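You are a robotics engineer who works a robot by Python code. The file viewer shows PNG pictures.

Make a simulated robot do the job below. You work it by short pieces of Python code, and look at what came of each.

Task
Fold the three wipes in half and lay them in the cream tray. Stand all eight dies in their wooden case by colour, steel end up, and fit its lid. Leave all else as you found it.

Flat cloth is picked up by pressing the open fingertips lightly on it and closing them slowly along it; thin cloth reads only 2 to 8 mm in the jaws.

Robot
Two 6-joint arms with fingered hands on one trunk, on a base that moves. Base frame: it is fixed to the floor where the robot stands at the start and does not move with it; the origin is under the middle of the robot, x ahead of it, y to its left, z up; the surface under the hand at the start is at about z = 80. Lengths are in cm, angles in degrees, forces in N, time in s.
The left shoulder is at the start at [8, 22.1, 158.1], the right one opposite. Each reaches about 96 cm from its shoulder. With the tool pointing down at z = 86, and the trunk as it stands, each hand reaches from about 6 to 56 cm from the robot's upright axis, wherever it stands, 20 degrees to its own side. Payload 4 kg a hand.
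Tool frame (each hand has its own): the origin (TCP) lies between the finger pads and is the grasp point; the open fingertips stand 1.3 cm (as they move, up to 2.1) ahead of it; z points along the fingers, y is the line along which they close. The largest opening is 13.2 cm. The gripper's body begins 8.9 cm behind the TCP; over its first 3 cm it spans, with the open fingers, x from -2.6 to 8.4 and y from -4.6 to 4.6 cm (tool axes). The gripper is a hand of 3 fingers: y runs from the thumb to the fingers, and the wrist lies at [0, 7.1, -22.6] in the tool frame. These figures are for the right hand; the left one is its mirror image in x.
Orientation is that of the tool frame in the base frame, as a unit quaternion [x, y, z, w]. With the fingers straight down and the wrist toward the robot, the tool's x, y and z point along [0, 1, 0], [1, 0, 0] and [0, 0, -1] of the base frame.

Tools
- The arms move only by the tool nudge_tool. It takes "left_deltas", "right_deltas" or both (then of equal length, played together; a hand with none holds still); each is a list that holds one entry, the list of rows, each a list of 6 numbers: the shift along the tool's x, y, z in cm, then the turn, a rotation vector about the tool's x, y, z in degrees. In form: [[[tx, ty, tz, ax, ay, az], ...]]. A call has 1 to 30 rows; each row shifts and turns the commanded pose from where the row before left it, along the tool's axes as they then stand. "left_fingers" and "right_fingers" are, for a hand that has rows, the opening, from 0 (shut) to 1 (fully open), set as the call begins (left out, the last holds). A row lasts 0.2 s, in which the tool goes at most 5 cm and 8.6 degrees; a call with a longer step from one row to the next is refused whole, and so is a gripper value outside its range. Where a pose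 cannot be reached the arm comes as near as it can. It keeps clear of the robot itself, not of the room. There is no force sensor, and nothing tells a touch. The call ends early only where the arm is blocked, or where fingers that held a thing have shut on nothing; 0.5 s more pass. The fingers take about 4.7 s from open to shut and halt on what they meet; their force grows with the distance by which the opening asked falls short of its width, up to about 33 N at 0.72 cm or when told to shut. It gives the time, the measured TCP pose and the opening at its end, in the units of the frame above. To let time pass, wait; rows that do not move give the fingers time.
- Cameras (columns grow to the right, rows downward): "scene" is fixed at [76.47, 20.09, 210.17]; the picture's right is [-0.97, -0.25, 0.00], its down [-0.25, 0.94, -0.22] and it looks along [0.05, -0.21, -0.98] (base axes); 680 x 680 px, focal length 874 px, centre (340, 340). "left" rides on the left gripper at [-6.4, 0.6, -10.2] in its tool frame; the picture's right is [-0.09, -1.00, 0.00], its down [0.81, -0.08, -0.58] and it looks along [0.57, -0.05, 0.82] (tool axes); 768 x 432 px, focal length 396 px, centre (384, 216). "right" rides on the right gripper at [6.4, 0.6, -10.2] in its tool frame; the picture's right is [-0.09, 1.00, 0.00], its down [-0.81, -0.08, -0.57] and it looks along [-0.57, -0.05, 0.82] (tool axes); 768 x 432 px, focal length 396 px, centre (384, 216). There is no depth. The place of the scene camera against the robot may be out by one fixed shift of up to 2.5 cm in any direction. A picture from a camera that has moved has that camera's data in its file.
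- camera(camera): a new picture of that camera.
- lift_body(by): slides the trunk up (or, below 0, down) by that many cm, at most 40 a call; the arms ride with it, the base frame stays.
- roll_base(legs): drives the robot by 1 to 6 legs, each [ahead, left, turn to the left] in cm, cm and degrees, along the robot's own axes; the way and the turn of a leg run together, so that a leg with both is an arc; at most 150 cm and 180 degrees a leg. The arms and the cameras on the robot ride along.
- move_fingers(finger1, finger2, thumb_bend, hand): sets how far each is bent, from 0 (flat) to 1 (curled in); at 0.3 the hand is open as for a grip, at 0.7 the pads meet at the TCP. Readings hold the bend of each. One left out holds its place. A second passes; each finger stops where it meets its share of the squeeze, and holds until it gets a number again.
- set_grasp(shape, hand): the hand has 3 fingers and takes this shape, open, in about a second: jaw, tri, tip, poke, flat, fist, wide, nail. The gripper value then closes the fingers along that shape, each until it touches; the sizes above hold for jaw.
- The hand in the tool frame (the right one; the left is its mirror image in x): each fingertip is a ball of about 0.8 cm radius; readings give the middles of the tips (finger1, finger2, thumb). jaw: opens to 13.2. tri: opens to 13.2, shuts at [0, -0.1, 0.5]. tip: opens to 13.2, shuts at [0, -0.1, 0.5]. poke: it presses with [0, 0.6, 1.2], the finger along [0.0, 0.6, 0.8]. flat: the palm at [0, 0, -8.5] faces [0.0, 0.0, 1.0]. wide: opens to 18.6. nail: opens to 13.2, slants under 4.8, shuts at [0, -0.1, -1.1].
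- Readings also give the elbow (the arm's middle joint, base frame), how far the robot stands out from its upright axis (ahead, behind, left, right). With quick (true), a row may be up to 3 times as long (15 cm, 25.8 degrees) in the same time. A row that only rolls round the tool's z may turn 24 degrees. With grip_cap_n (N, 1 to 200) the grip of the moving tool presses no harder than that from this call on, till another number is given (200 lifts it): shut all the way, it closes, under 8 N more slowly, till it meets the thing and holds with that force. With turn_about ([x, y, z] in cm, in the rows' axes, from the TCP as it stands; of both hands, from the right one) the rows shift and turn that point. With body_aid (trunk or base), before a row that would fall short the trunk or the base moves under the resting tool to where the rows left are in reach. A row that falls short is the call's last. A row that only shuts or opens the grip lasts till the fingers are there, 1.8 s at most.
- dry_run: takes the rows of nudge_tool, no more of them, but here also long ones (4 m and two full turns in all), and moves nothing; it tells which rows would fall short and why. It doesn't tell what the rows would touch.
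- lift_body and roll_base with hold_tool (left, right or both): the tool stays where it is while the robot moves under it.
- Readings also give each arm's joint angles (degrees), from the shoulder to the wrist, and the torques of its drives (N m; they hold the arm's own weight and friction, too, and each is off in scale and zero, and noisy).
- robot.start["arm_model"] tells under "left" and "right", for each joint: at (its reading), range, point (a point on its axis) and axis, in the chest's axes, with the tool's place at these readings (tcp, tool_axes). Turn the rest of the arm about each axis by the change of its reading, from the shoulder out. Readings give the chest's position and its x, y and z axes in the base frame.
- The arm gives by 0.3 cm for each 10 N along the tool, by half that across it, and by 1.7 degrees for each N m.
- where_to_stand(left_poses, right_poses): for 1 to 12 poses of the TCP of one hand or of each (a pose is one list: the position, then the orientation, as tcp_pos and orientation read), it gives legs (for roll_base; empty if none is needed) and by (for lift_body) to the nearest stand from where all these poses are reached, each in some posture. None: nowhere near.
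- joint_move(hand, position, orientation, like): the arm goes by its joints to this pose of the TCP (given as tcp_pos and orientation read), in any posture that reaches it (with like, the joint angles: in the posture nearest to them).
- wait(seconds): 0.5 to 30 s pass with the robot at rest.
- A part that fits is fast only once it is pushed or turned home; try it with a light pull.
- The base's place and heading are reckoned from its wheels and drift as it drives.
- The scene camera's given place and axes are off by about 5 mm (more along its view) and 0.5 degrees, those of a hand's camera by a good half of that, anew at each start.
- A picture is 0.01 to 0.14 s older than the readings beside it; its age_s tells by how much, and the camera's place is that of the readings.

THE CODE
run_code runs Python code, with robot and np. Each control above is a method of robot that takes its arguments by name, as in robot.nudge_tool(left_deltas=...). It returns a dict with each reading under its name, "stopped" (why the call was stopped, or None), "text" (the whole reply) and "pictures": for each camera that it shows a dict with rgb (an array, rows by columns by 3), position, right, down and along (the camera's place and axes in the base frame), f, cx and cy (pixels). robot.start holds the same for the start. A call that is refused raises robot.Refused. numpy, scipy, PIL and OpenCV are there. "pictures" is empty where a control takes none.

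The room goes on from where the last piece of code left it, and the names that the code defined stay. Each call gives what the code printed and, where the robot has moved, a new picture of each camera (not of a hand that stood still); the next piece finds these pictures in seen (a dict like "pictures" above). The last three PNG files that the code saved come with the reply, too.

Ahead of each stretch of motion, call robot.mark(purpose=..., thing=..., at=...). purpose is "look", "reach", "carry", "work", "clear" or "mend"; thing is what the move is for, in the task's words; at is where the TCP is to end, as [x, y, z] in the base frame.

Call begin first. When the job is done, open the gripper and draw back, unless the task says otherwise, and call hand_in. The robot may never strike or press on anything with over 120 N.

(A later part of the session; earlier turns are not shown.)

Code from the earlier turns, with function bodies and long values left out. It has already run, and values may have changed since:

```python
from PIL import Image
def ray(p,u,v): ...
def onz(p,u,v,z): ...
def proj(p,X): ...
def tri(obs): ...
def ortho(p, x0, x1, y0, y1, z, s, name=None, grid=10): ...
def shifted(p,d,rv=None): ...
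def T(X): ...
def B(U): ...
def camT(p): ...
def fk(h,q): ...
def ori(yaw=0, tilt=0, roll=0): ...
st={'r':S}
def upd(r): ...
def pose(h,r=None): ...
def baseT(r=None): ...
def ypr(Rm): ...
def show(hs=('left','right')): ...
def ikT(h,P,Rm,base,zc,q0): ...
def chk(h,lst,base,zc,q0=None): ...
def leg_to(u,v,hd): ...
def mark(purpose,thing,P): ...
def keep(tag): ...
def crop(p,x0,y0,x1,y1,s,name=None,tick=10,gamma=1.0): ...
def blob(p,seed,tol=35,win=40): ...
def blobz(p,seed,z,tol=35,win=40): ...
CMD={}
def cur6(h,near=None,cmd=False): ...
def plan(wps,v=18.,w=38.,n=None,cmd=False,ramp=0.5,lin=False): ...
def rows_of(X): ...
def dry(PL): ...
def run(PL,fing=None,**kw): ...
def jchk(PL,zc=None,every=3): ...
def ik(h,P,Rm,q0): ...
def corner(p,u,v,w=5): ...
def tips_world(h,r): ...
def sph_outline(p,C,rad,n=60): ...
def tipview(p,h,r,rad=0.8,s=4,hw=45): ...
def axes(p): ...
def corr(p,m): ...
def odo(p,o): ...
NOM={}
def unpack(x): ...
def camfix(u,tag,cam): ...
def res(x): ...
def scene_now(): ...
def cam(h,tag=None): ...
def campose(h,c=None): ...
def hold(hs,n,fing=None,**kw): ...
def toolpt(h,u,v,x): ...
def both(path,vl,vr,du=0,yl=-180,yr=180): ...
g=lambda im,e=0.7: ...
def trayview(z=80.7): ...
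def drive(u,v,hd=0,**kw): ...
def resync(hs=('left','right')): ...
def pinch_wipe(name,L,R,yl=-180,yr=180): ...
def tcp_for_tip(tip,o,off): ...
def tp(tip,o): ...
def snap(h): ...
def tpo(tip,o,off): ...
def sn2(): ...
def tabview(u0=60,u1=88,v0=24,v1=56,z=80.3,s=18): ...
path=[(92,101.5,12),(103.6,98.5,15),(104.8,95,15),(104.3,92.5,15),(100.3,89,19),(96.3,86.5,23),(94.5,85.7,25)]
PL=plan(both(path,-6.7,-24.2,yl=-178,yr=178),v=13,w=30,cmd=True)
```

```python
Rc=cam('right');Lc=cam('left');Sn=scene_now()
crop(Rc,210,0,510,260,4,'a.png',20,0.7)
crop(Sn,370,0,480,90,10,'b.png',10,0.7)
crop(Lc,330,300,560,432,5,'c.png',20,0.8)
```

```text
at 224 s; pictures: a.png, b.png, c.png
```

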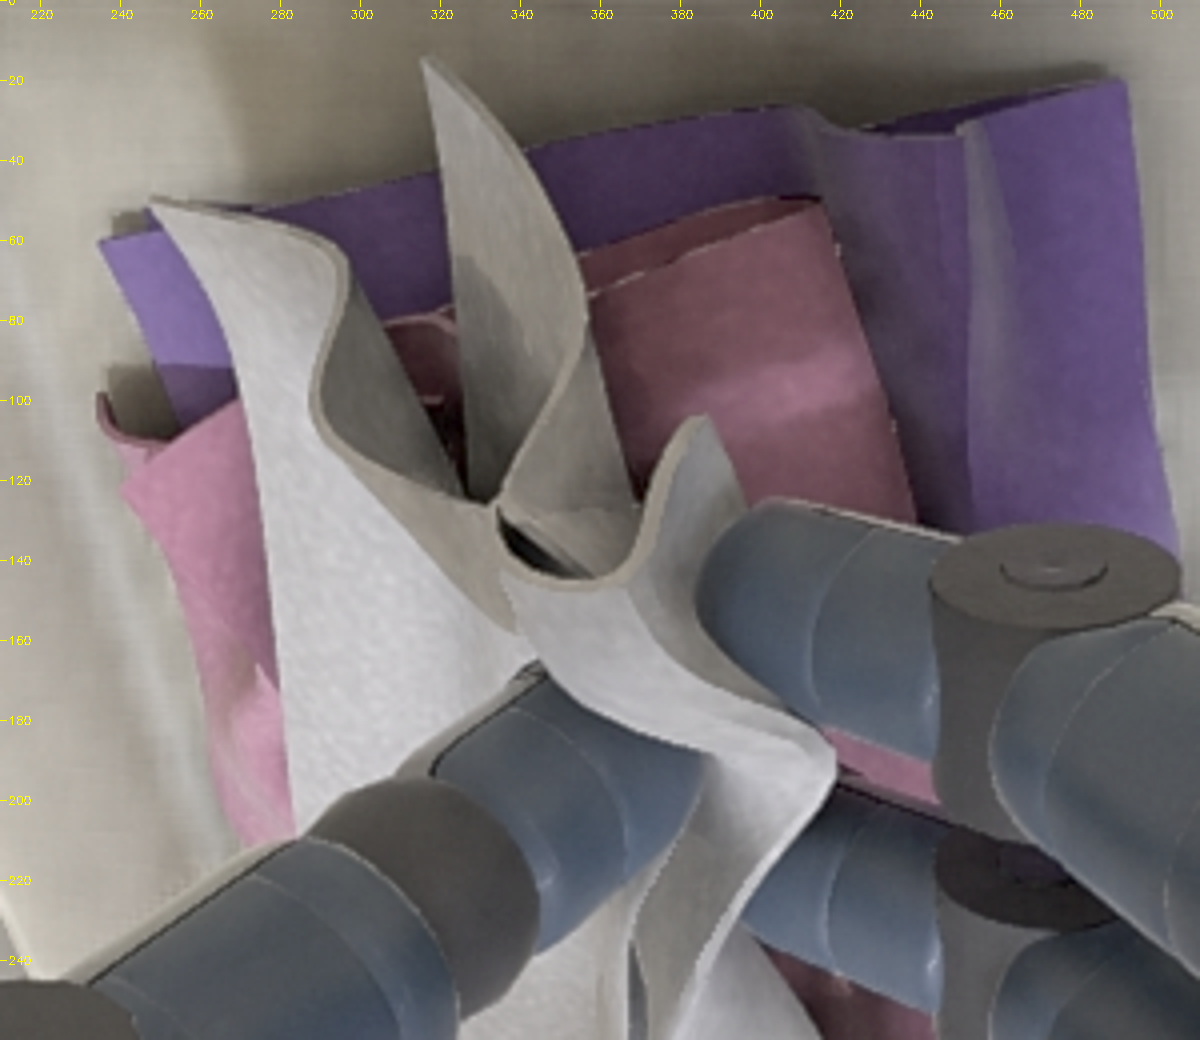

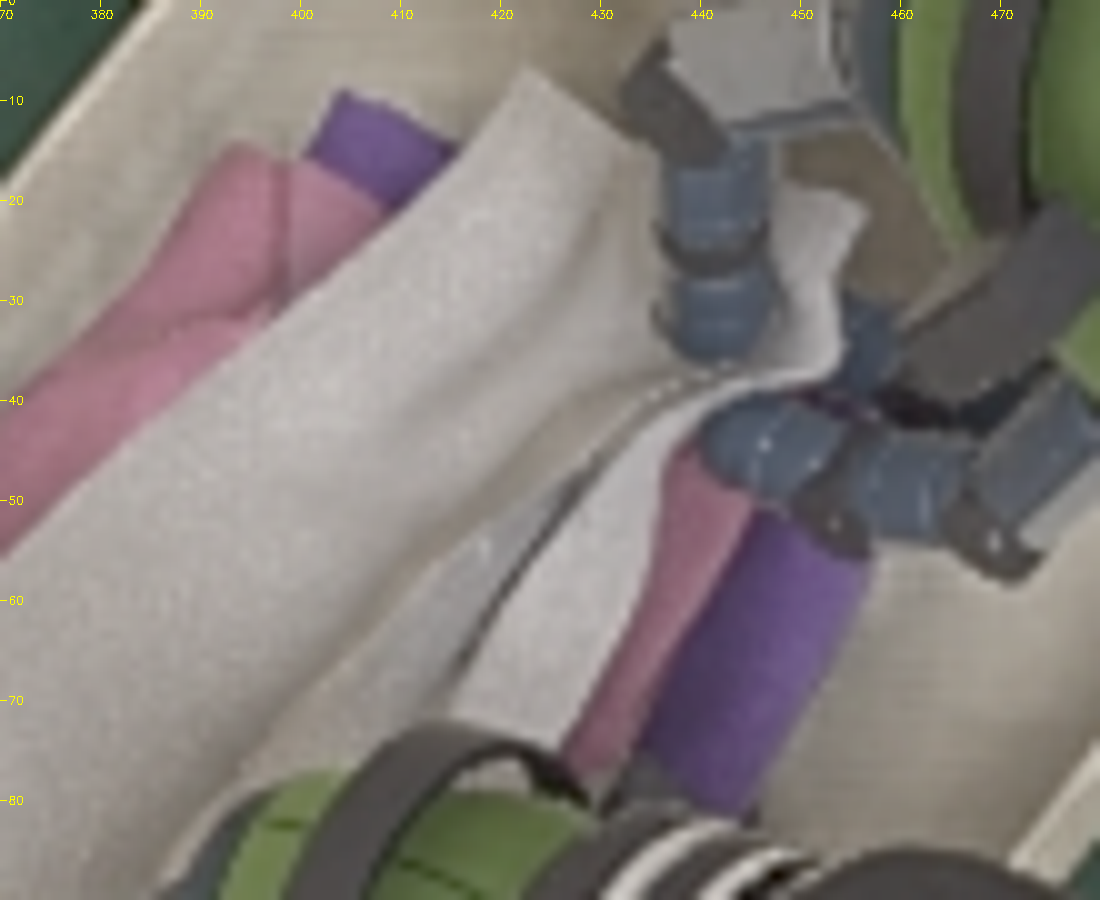

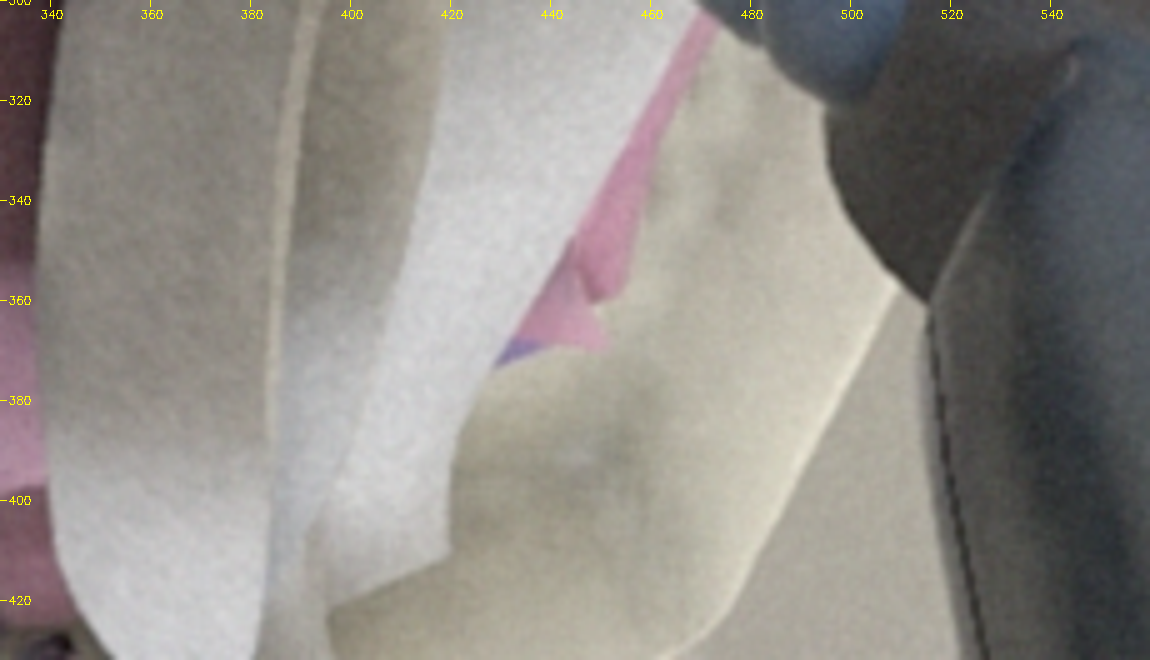

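```python
path=[(93.6,85.6,25),(92.0,86.3,24),(90.6,89,20),(90.0,95,14)]
PL=plan(both(path,-6.7,-24.2,yl=-178,yr=178),v=4.5,w=20,cmd=True,ramp=0.8)
jchk(PL); print(len(PL['left']))
mark('clear','white wipe',(90,-15.5,95))
run(PL,fing=0.26);show()
snap('left');snap('right');snap('scene');keep('p49')
trayview(82)
```

```text
left max err 0.00 min [ -18.   19.    0.   90.  -22.  -77. -165.] max [ -17.   28.    0.  101.  -15.  -50. -156.] step [0. 1. 0. 2. 1. 3. 1.]
right max err 0.00 min [ -15.   17.    0.   92.  -19.  -78. -167.] max [ -14.   26.    0.  104.  -13.  -50. -159.] step [0. 1. 0. 2. 1. 3. 1.]
19
t 228.3 base [ 22.06 -14.42   0.51] chest z 128.05 out [74.0, 29.0, 31.0, 31.0]
left [90.01 -6.9  94.99] yaw/tilt/roll [-178.06   14.18   -0.1 ] w 3.62 q [-17.9, 27.7, 0.0, 101.6, -15.6, -76.9, -164.4] 
    tips [[-1.14, 2.46, 0.48], [1.21, 2.48, 0.51], [0.02, -2.73, 0.5]] bend [0.6, 0.6, 0.59] tq [1.72, 22.32, -0.04, 4.25, 0.01, 0.32, -0.05]
right [ 89.91 -24.29  95.11] yaw/tilt/roll [178.06  13.92  -0.12] w 3.42 q [-14.3, 26.4, 0.0, 104.0, -13.5, -77.8, -166.9] 
    tips [[1.2, 2.55, 0.47], [-1.25, 2.44, 0.52], [-0.01, -2.57, 0.34]] bend [0.59, 0.6, 0.6] tq [0.68, 15.47, -0.94, 5.31, -0.34, 0.56, -0.14]
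at 228 s; pictures: scene, right, left, a.png
```

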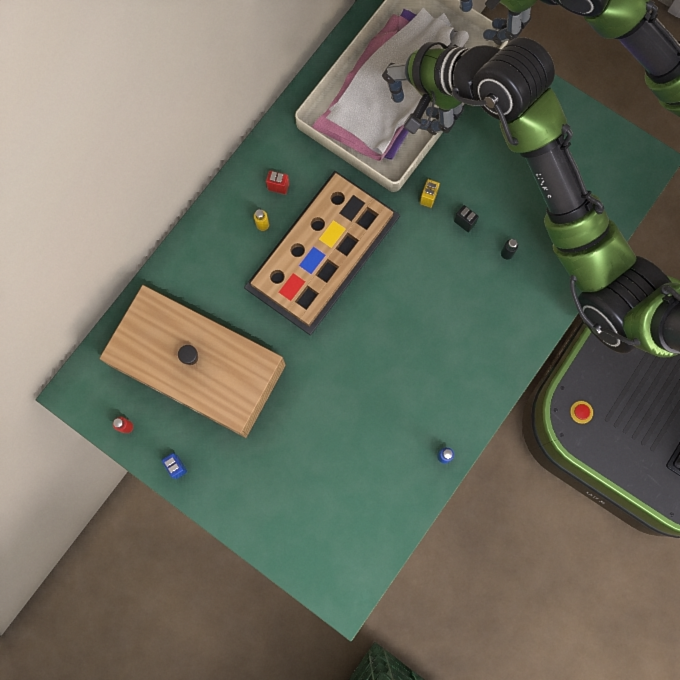

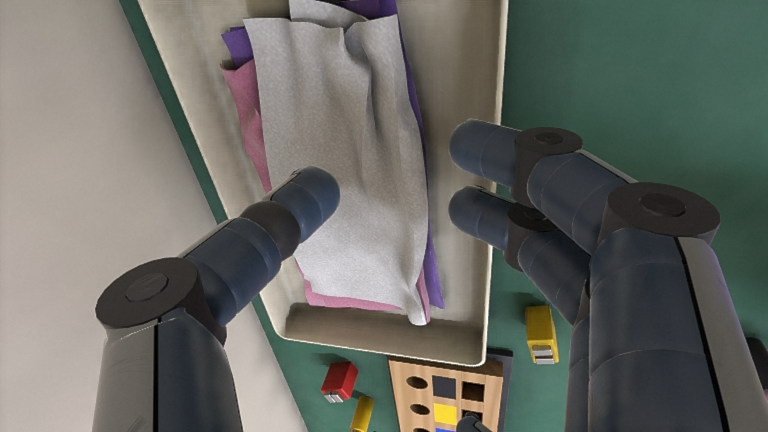

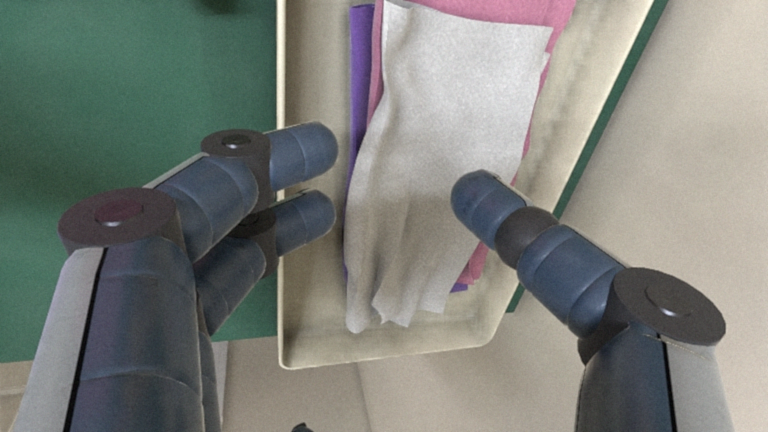

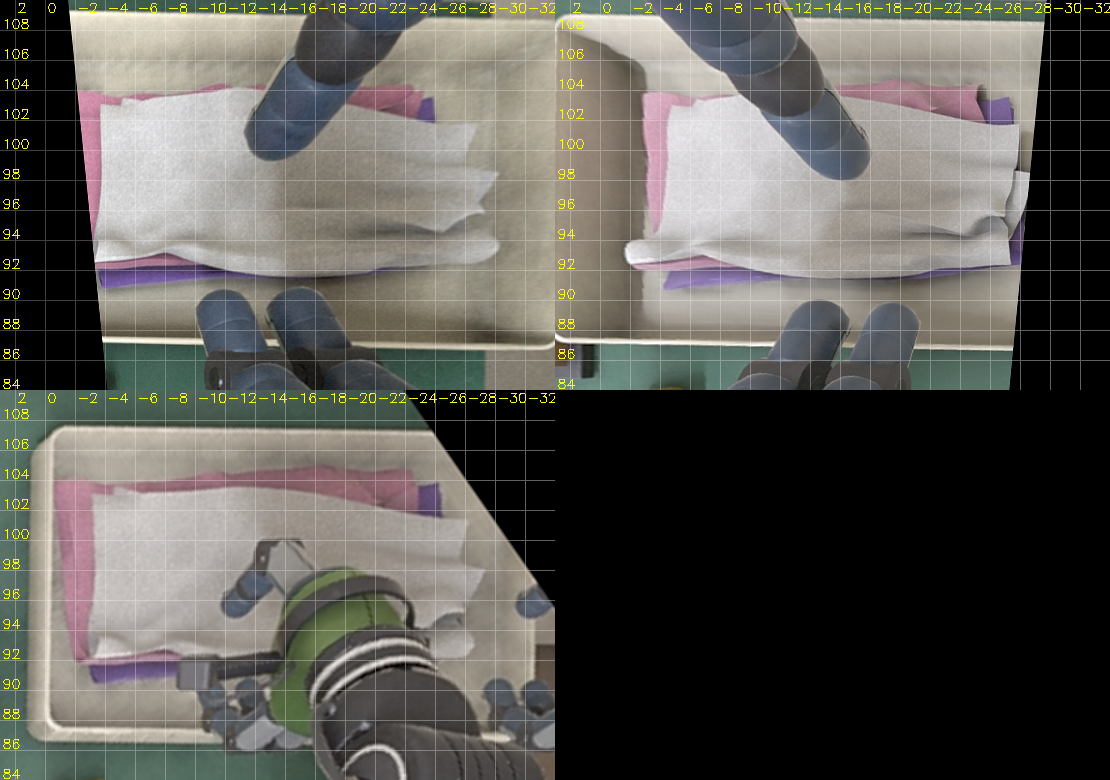

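```python
Rc=cam('right');Lc=cam('left');Sn=scene_now()
crop(Rc,210,0,450,180,5,'a.png',20,0.8)
crop(Sn,385,0,485,80,11,'b.png',10,0.7)
crop(Lc,330,220,500,350,7,'c.png',10,1.0)
```

```text
at 228 s; pictures: a.png, b.png, c.png
```

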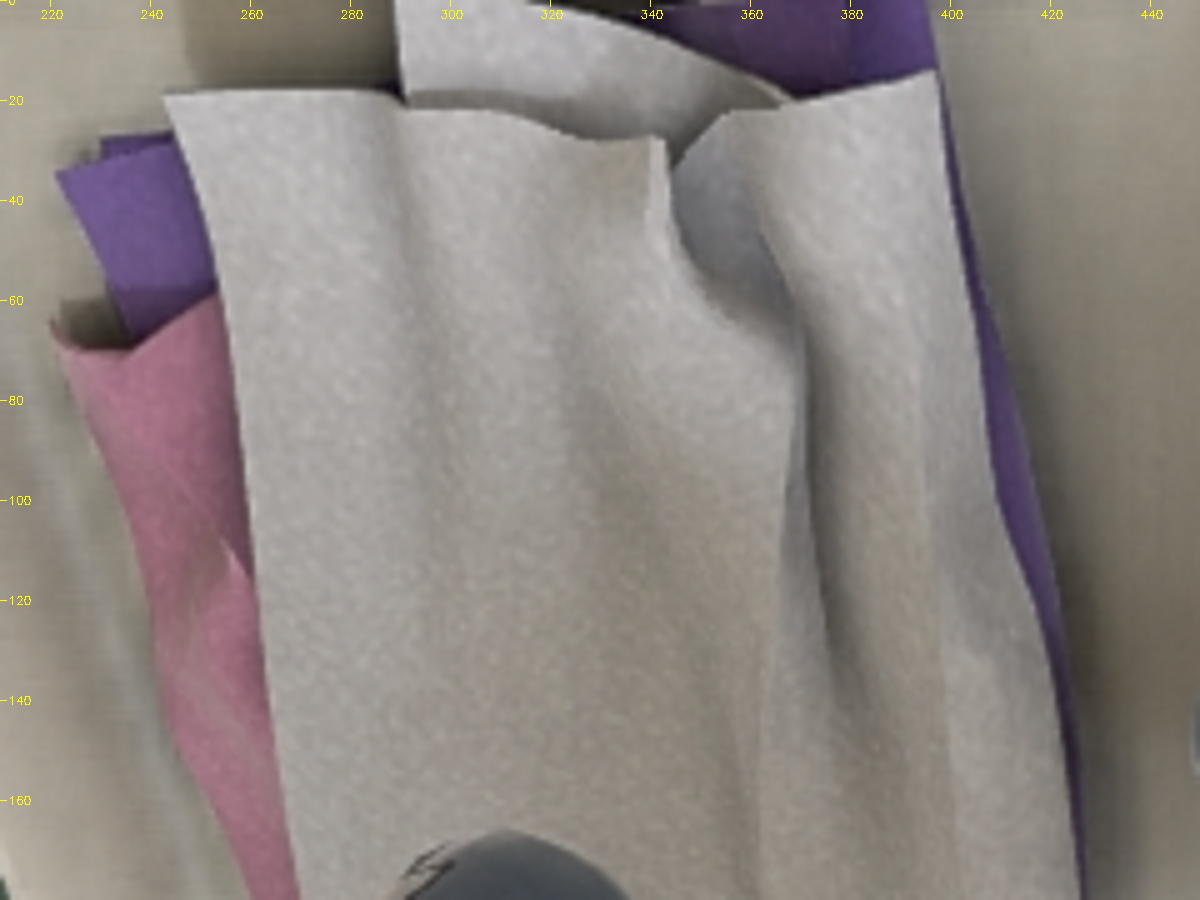

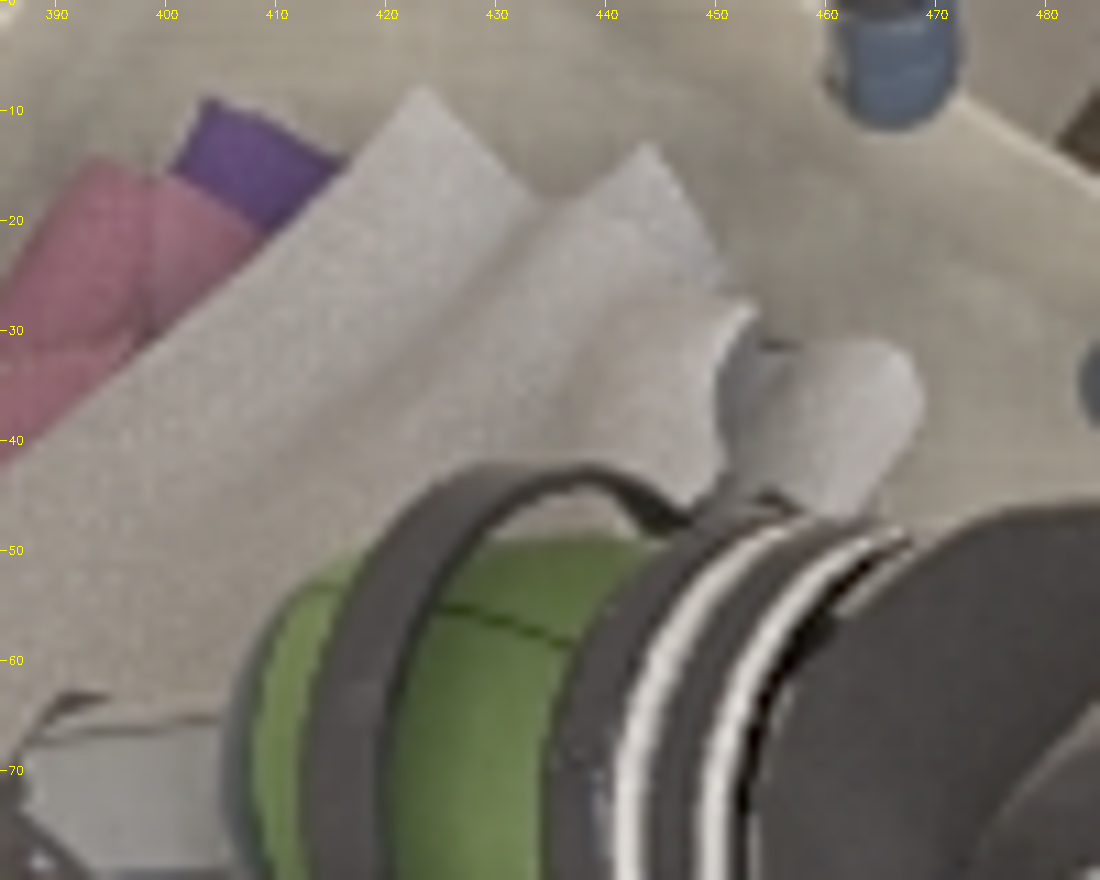

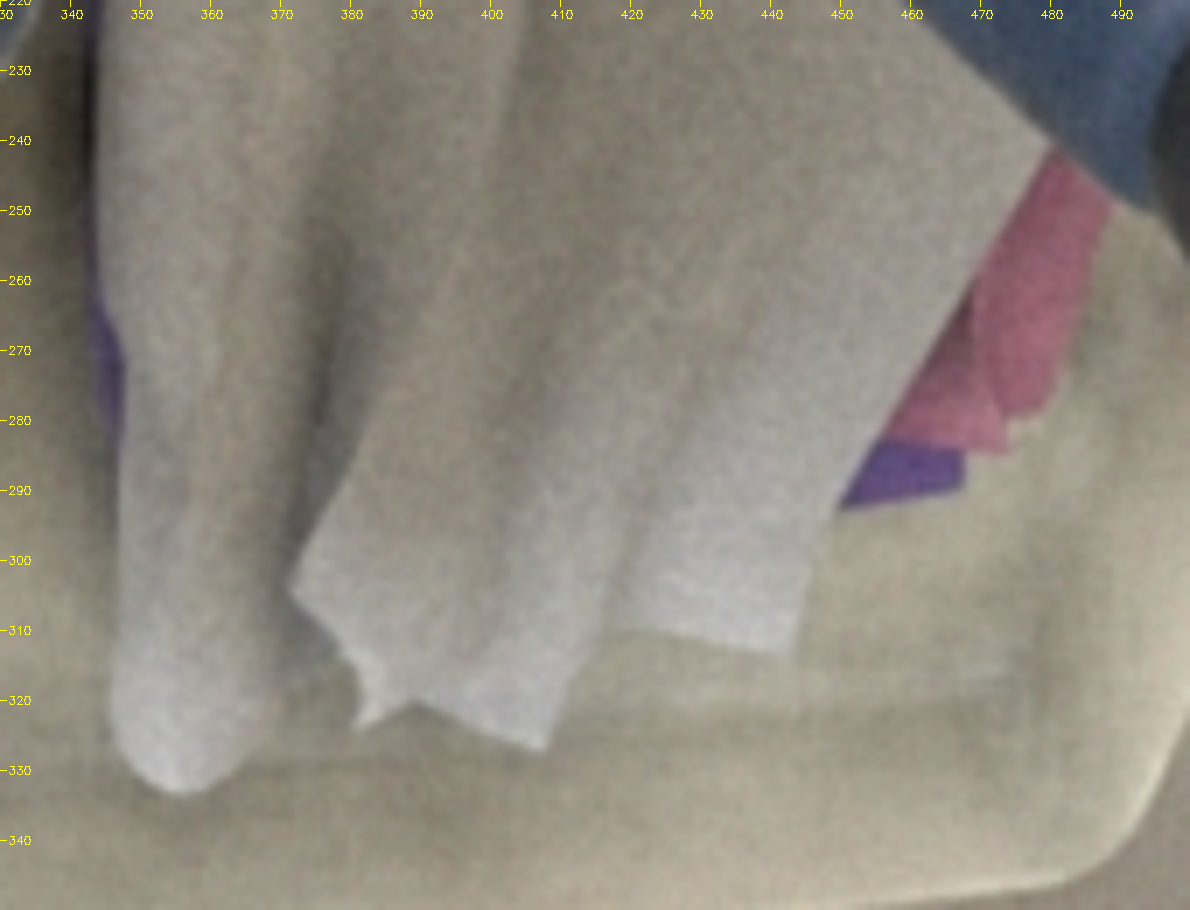

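```python
def t3(name,obs):
    X,e=tri(obs);print(name,np.round(X,2),np.round(e,2));return X
t3('upper corner RL',[(Rc,243,19),(Lc,443,313)])
t3('upper corner LS',[(Sn,423.5,7.5),(Lc,443,313)])
t3('lower corner LS',[(Sn,444,13),(Lc,407.5,327)])
t3('ridge RL',[(Rc,341,28),(Lc,381,324)])
t3('ridge2 RL',[(Rc,369,72),(Lc,371,304)])
t3('roll RL',[(Rc,397,14),(Lc,346,322)])
t3('roll top RL',[(Rc,375,19),(Lc,356,333)])
t3('pink corner RL',[(Rc,220,64),(Lc,474,284.5)])
t3('purple corner RL',[(Rc,221,34.5),(Lc,468,290)])
crop(Lc,340,0,600,110,4,'a.png',20,1.0)
crop(Rc,270,250,470,345,6,'b.png',10,0.8)
crop(Sn,305,85,425,170,9,'c.png',10,0.8)
```

```text
upper corner RL [101.38 -28.04  82.55] [0.03 0.03]
upper corner LS [101.13 -27.71  82.86] [0.08 0.08]
lower corner LS [ 97.73 -28.54  83.29] [0.08 0.08]
ridge RL [ 95.08 -27.25  83.62] [0.03 0.03]
ridge2 RL [ 93.97 -24.85  83.42] [0.04 0.04]
roll RL [ 92.22 -27.53  82.8 ] [0.05 0.05]
roll top RL [ 92.97 -27.59  84.01] [0.06 0.06]
pink corner RL [104.33 -25.52  81.79] [0.12 0.12]
purple corner RL [104.37 -27.09  80.9 ] [0.05 0.05]
at 228 s; pictures: a.png, b.png, c.png
```

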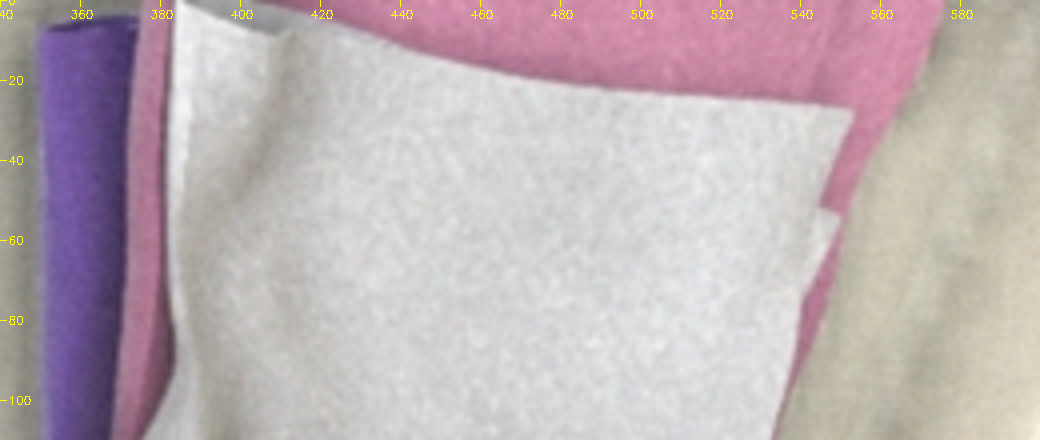

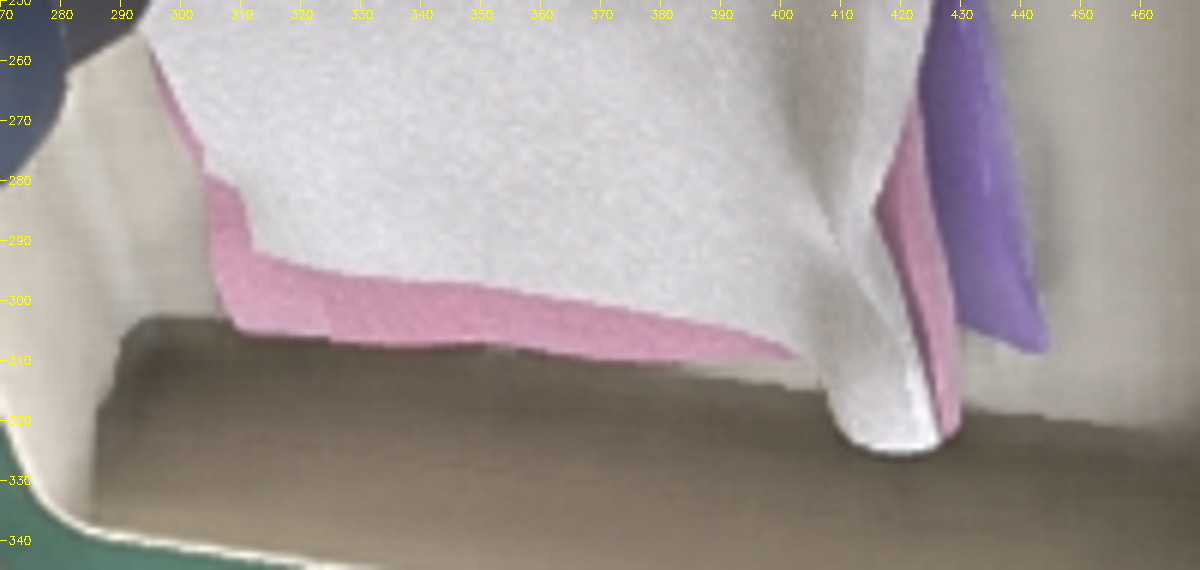

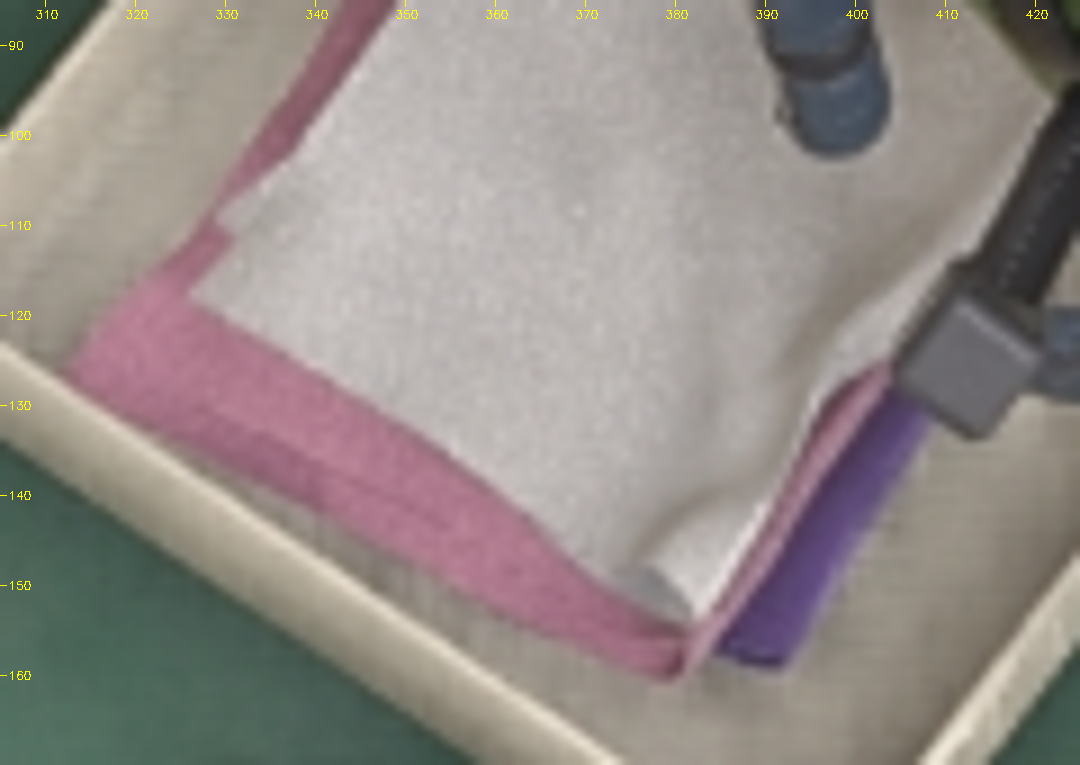

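```python
for rl in (25,-25):
    Rm=ori(175,10,rl);print(rl,'tool z',Rm[:,2],'cam',np.array([95,-31,90])+Rm@NOM['right']['position'])
PL=plan({'right':[(94.5,-30.5,90.5,175,10,25)]},v=14,w=35,cmd=True)
jchk(PL)
```

```text
25 tool z [ 0.17  0.42 -0.89] cam [ 92.09 -40.89  96.25]
-25 tool z [ 0.17 -0.42 -0.89] cam [ 92.09 -32.57 101.59]
right max err 0.00 min [ -14.   26.    0.   90.  -13.  -78. -167.] max [   3.   28.    0.  104.   16.  -68. -164.] step [4. 1. 0. 4. 7. 2. 1.]
at 228 s; pictures: none, as the robot has not moved
```

```python
mark('look','white wipe',(94.5,-30.5,90.5))
run(PL);show(('right',))
snap('right');snap('scene');keep('p50')
Rc=cam('right');crop(Rc,190,30,500,200,4,'a.png',20,0.75)
```

```text
t 230.7 base [ 22.05 -14.43   0.51] chest z 128.05 out [78.0, 29.0, 31.0, 30.0]
right [ 94.45 -30.5   90.6 ] yaw/tilt/roll [174.94   9.83  24.95] w 3.42 q [3.1, 28.6, 0.0, 90.2, 15.9, -68.6, -164.5] 
    tips [[1.2, 2.55, 0.47], [-1.25, 2.44, 0.52], [-0.01, -2.57, 0.34]] bend [0.59, 0.6, 0.6] tq [0.71, 15.79, -0.55, 6.38, 0.09, 0.62, 0.04]
at 231 s; pictures: scene, right, a.png
```

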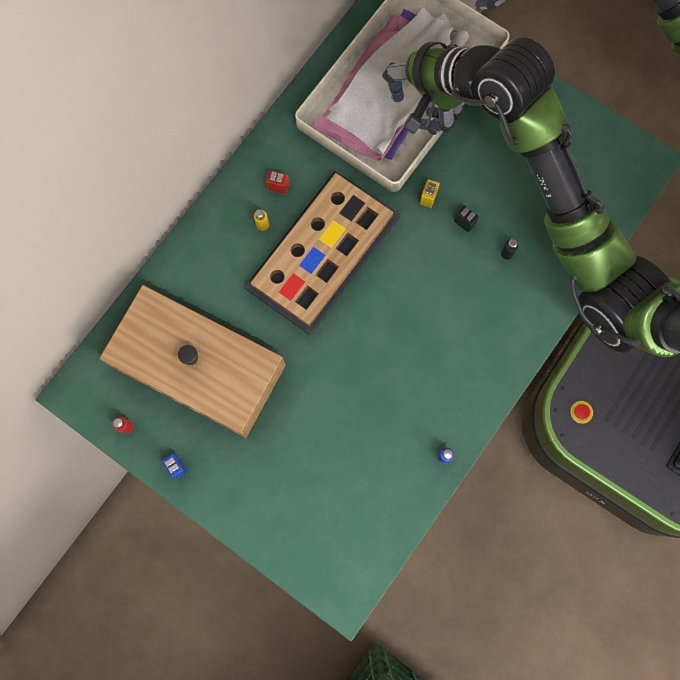

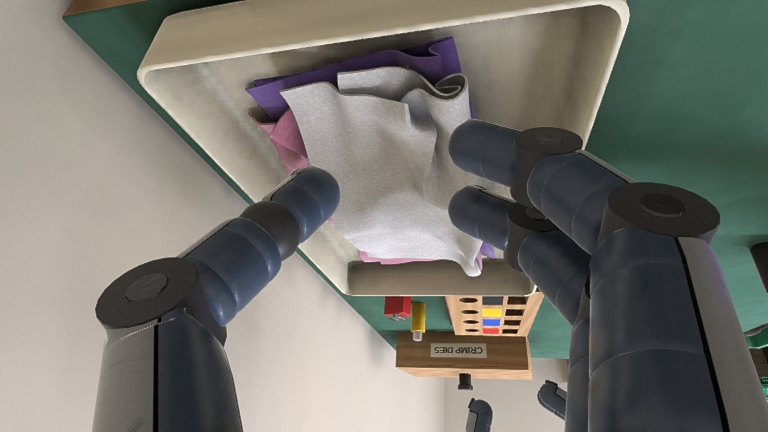

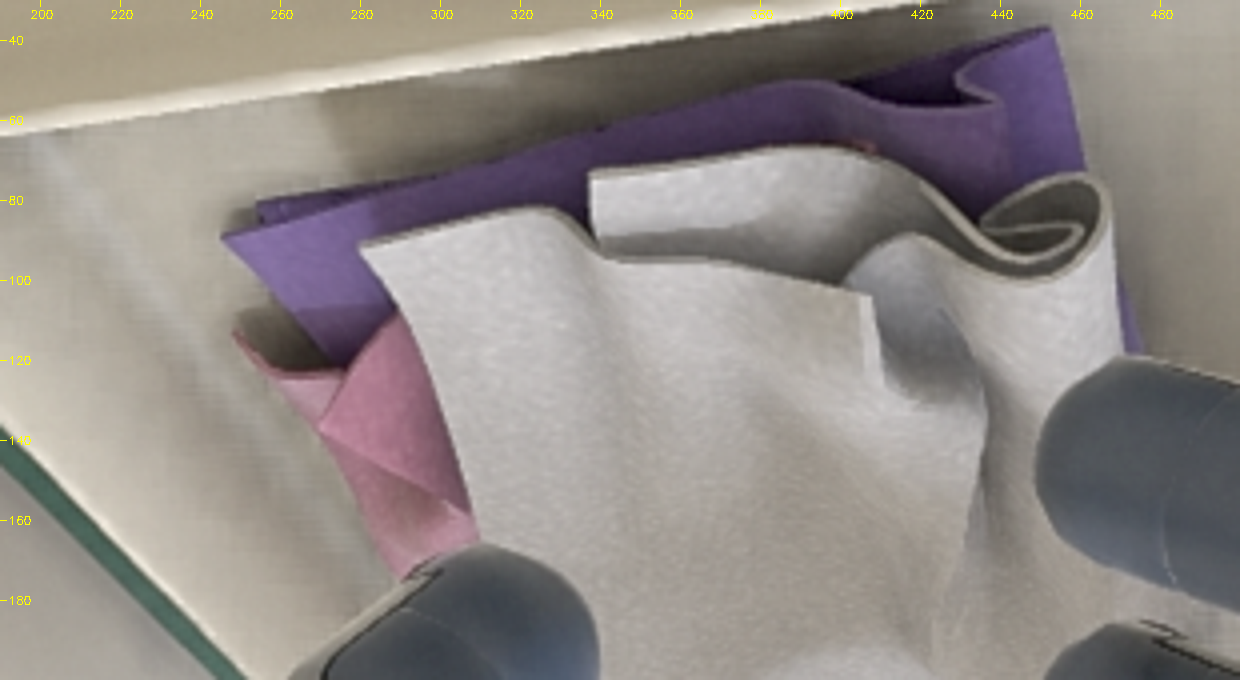

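```python
R49=cam('right','p49');R50=cam('right','p50');L49=cam('left','p49')
def curve3(pa,A,pb,Bc):
    A=np.array(A,float);Bc=np.array(Bc,float)
    s=np.r_[0,np.cumsum(np.linalg.norm(np.diff(Bc,axis=0),axis=1))];ss=np.linspace(0,s[-1],200)
    Bd=np.stack([np.interp(ss,s,Bc[:,j]) for j in range(2)],1)
    for a in A:
        res=[tri([(pa,*a),(pb,*b)]) for b in Bd];i=int(np.argmin([e[0] for X,e in res]))
        print(a,np.round(Bd[i]),np.round(res[i][0],2),round(res[i][1][0],2))
print('upper side edge')
curve3(R50,[(280,91),(300,86),(325,82),(340,94),(365,95),(385,99),(407,104)],R49,[(243,19),(265,18),(287,18),(291,22),(310,22),(325,27),(341,28)])
print('upper valley/roll')
curve3(R50,[(402,101),(410,93),(420,88),(432,95),(445,99),(460,94),(467,84)],R49,[(344,34),(355,23),(368,21),(380,18),(397,14)])
print('lower edge')
curve3(R50,[(385,67),(400,66),(412,70),(422,76),(432,85)],R49,[(315,0),(330,2),(345,7),(358,14),(368,20)])
curve3(R50,[(337,73),(350,71),(365,69)],L49,[(407.5,327),(390,320)])
t3('lower corner',[(R50,337,73),(L49,407.5,327)])
t3('lower far edge meets upper',[(R50,339,92),(R49,291,21)])
t3('purple corner',[(R50,245,89),(R49,221,34.5)])
t3('purple corner low',[(R50,254,80),(R49,230,27)])
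t3('pink c1',[(R50,248,113),(R49,220,64)])
t3('pink c2',[(R50,275,122),(R49,236,69)])
for nm,(x,y) in dict(ball=(312,194),dip=(272,228),pip=(148,288)).items(): print(nm,toolpt('right',x,y,0.0))
crop(R50,320,30,490,130,7,'a.png',10,0.6)
```

```text
upper side edge
[280.  91.] [243.  19.] [101.43 -28.03  82.41] 0.0
[300.  86.] [261.  18.] [100.43 -27.94  82.15] 0.01
[325.  82.] [282.  18.] [ 99.16 -27.8   81.95] 0.0
[340.  94.] [290.  21.] [ 98.27 -27.72  82.83] 0.0
[365.  95.] [310.  22.] [ 97.02 -27.6   82.99] 0.0
[385.  99.] [326.  27.] [ 96.09 -27.28  83.08] 0.0
[407. 104.] [341.  28.] [ 95.03 -27.26  83.57] 0.04
upper valley/roll
[402. 101.] [344.  34.] [ 95.31 -26.8   82.82] 0.06
[410.  93.] [350.  28.] [ 94.94 -27.03  82.63] 0.0
[420.  88.] [358.  23.] [ 94.41 -27.28  82.65] 0.0
[432.  95.] [364.  22.] [ 93.82 -27.41  83.33] 0.0
[445.  99.] [373.  20.] [ 93.21 -27.52  83.79] 0.0
[460.  94.] [386.  17.] [ 92.54 -27.59  83.67] 0.0
[467.  84.] [395.  14.] [ 92.21 -27.56  83.06] 0.0
lower edge
[385.  67.] [332.   3.] [ 95.92 -28.32  82.1 ] 0.0
[400.  66.] [345.   7.] [ 95.29 -27.97  81.76] 0.0
[412.  70.] [355.  12.] [ 94.76 -27.67  81.8 ] 0.0
[422.  76.] [362.  16.] [ 94.3  -27.48  82.08] 0.0
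[432.  85.] [368.  20.] [ 93.83 -27.37  82.64] 0.0
[337.  73.] [407. 327.] [ 97.96 -29.01  82.88] 0.0
[350.  71.] [401. 324.] [ 97.41 -28.85  82.67] 0.0
[365.  69.] [394. 322.] [ 96.78 -28.64  82.43] 0.0
lower corner [ 97.98 -29.02  82.9 ] [0.03 0.03]
lower far edge meets upper [ 98.33 -27.69  82.65] [0.02 0.02]
purple corner [104.43 -27.07  80.76] [0.01 0.01]
purple corner low [103.72 -27.43  80.56] [0. 0.]
pink c1 [105.3  -25.26  80.74] [0.02 0.02]
pink c2 [103.47 -25.08  81.6 ] [0.07 0.07]
ball [ 0.   -2.58  0.24]
dip [ 0.   -3.49 -1.46]
pip [ 0.   -6.08 -3.58]
at 231 s; pictures: a.png
```

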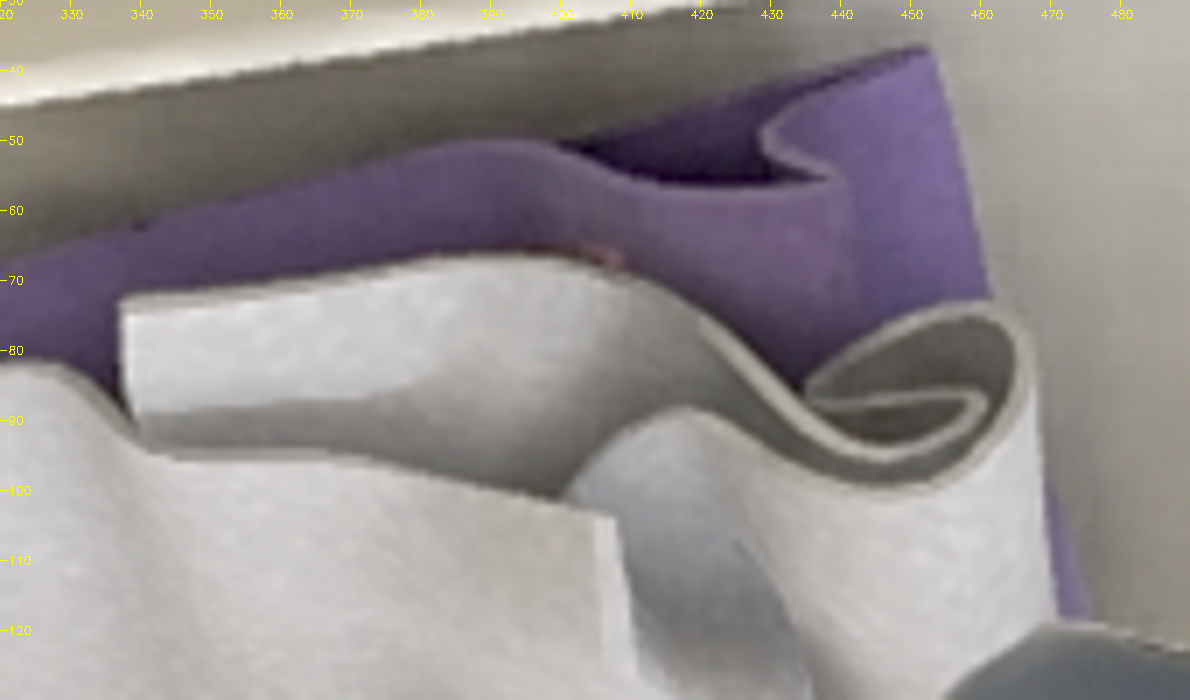

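```python
PL=plan({'right':[(99.5,-27.6,88,174,3,5),(100.75,-26.95,85.6,174,0,0)]},v=12,w=35,cmd=True)
jchk(PL)
b=baseT()
chk('right',[((100.75,-26.95,82.3),(174,0,0)),((101.5,-25,93),(174,15,0)),((92,-22,93),(174,10,0))],b,128.05,np.array(st['r']['right_joint angles']))
```

```text
right max err 0.00 min [  -9.   28.    0.   56.  -11.  -69. -165.] max [   3.   46.    0.   90.   16.  -64. -163.] step [3. 4. 0. 9. 6. 2. 1.]
right (100.75, -26.95, 82.3) (174, 0, 0) err 0.00 [  -9.   46.    0.   51.  -11.  -59. -162.] elbow [ 59. -32. 105.]
right (101.5, -25, 93) (174, 15, 0) err 0.00 [ -11.   40.    0.   76.  -15.  -63. -161.] elbow [ 56. -31. 102.]
right (92, -22, 93) (174, 10, 0) err 0.00 [ -16.   31.    0.   94.  -17.  -77. -160.] elbow [ 51. -30.  98.]
at 231 s; pictures: none, as the robot has not moved
```

```python
mark('mend','white wipe',(100.75,-26.95,82.3))
run(PL,fing=0.185);show(('right',))
snap('right');snap('scene');snap('left');keep('p51')
R51=cam('right');crop(R51,230,20,520,260,4,'a.png',20,0.75)
for nm,X in dict(uc=(101.43,-28.03,82.41),lc=(97.98,-29.02,82.9),dip=(99.16,-27.8,81.95),ridge=(95.03,-27.26,83.57)).items():print(nm,proj(R51,np.array(X)))
print(tips_world('right',st['r']))
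```

```text
t 232.7 base [ 22.05 -14.43   0.51] chest z 128.05 out [85.0, 29.0, 31.0, 30.0]
right [100.7  -26.9   85.67] yaw/tilt/roll [174.01  -0.14  -0.18] w 2.37 q [-8.8, 46.1, 0.0, 56.4, -11.1, -63.9, -163.3] 
    tips [[1.22, 2.06, 0.54], [-1.21, 2.01, 0.55], [0.05, -2.13, 0.39]] bend [0.63, 0.63, 0.63] tq [1.19, 20.64, -1.36, 6.98, -0.12, 0.47, -0.13]
uc [367.85 125.63]
lc [462.86  83.75]
dip [429.42 115.14]
ridge [559.48 124.49]
[[ 98.52 -27.9   85.14]
 [ 98.83 -25.49  85.12]
 [102.81 -27.18  85.28]]
at 233 s; pictures: scene, right, a.png
```

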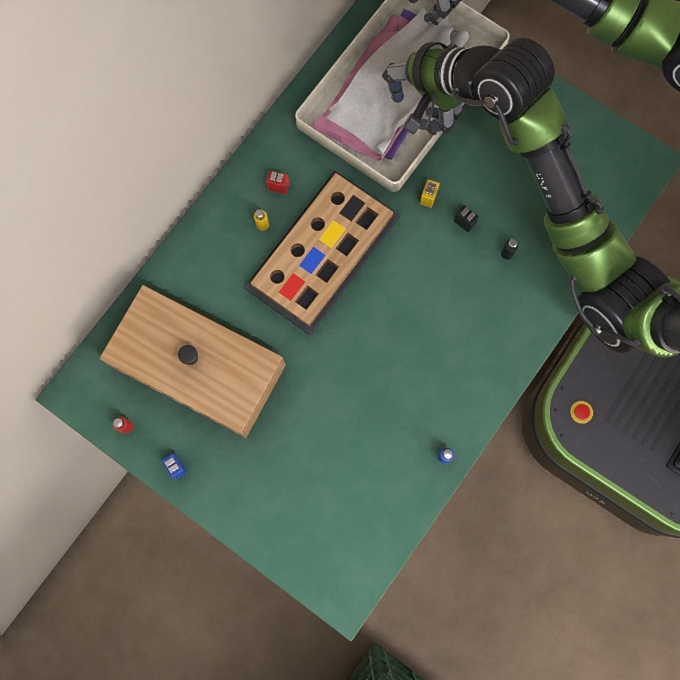

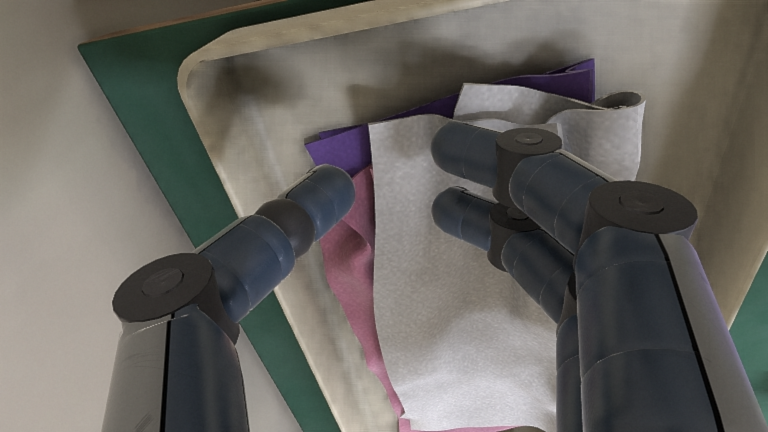

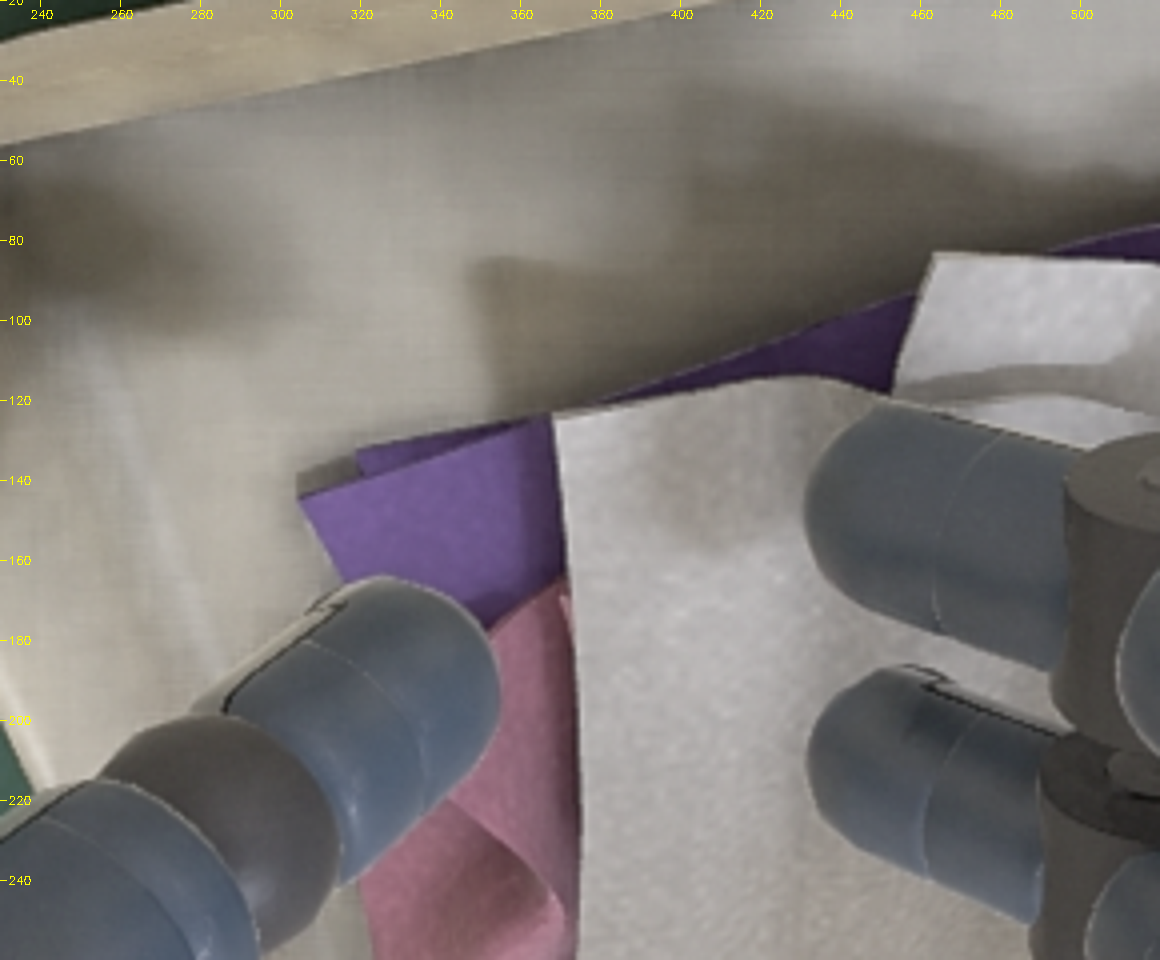

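```python
PL=plan({'right':[(100.85,-26.95,82.35,174,0,0)]},v=5,w=35,cmd=True)
run(PL);show(('right',))
snap('right');snap('scene');snap('left');keep('p52')
R52=cam('right');crop(R52,230,20,560,260,4,'a.png',20,0.75)
print(tips_world('right',st['r']))
crop(cam('left'),330,200,540,350,5,'b.png',10,1.0)
```

```text
t 234.5 base [ 22.06 -14.42   0.51] chest z 128.05 out [85.0, 29.0, 31.0, 30.0]
right [100.86 -26.98  82.45] yaw/tilt/roll [173.91  -0.14  -0.18] w 2.38 q [-8.7, 46.0, 0.0, 51.2, -11.6, -58.7, -162.2] 
    tips [[1.22, 2.06, 0.54], [-1.21, 2.01, 0.55], [0.05, -2.13, 0.39]] bend [0.63, 0.63, 0.63] tq [1.25, 20.94, -0.73, 6.51, -0.24, 0.37, -0.14]
[[ 98.68 -27.97  81.92]
 [ 98.98 -25.56  81.9 ]
 [102.97 -27.25  82.06]]
at 234 s; pictures: scene, right, a.png, b.png
```

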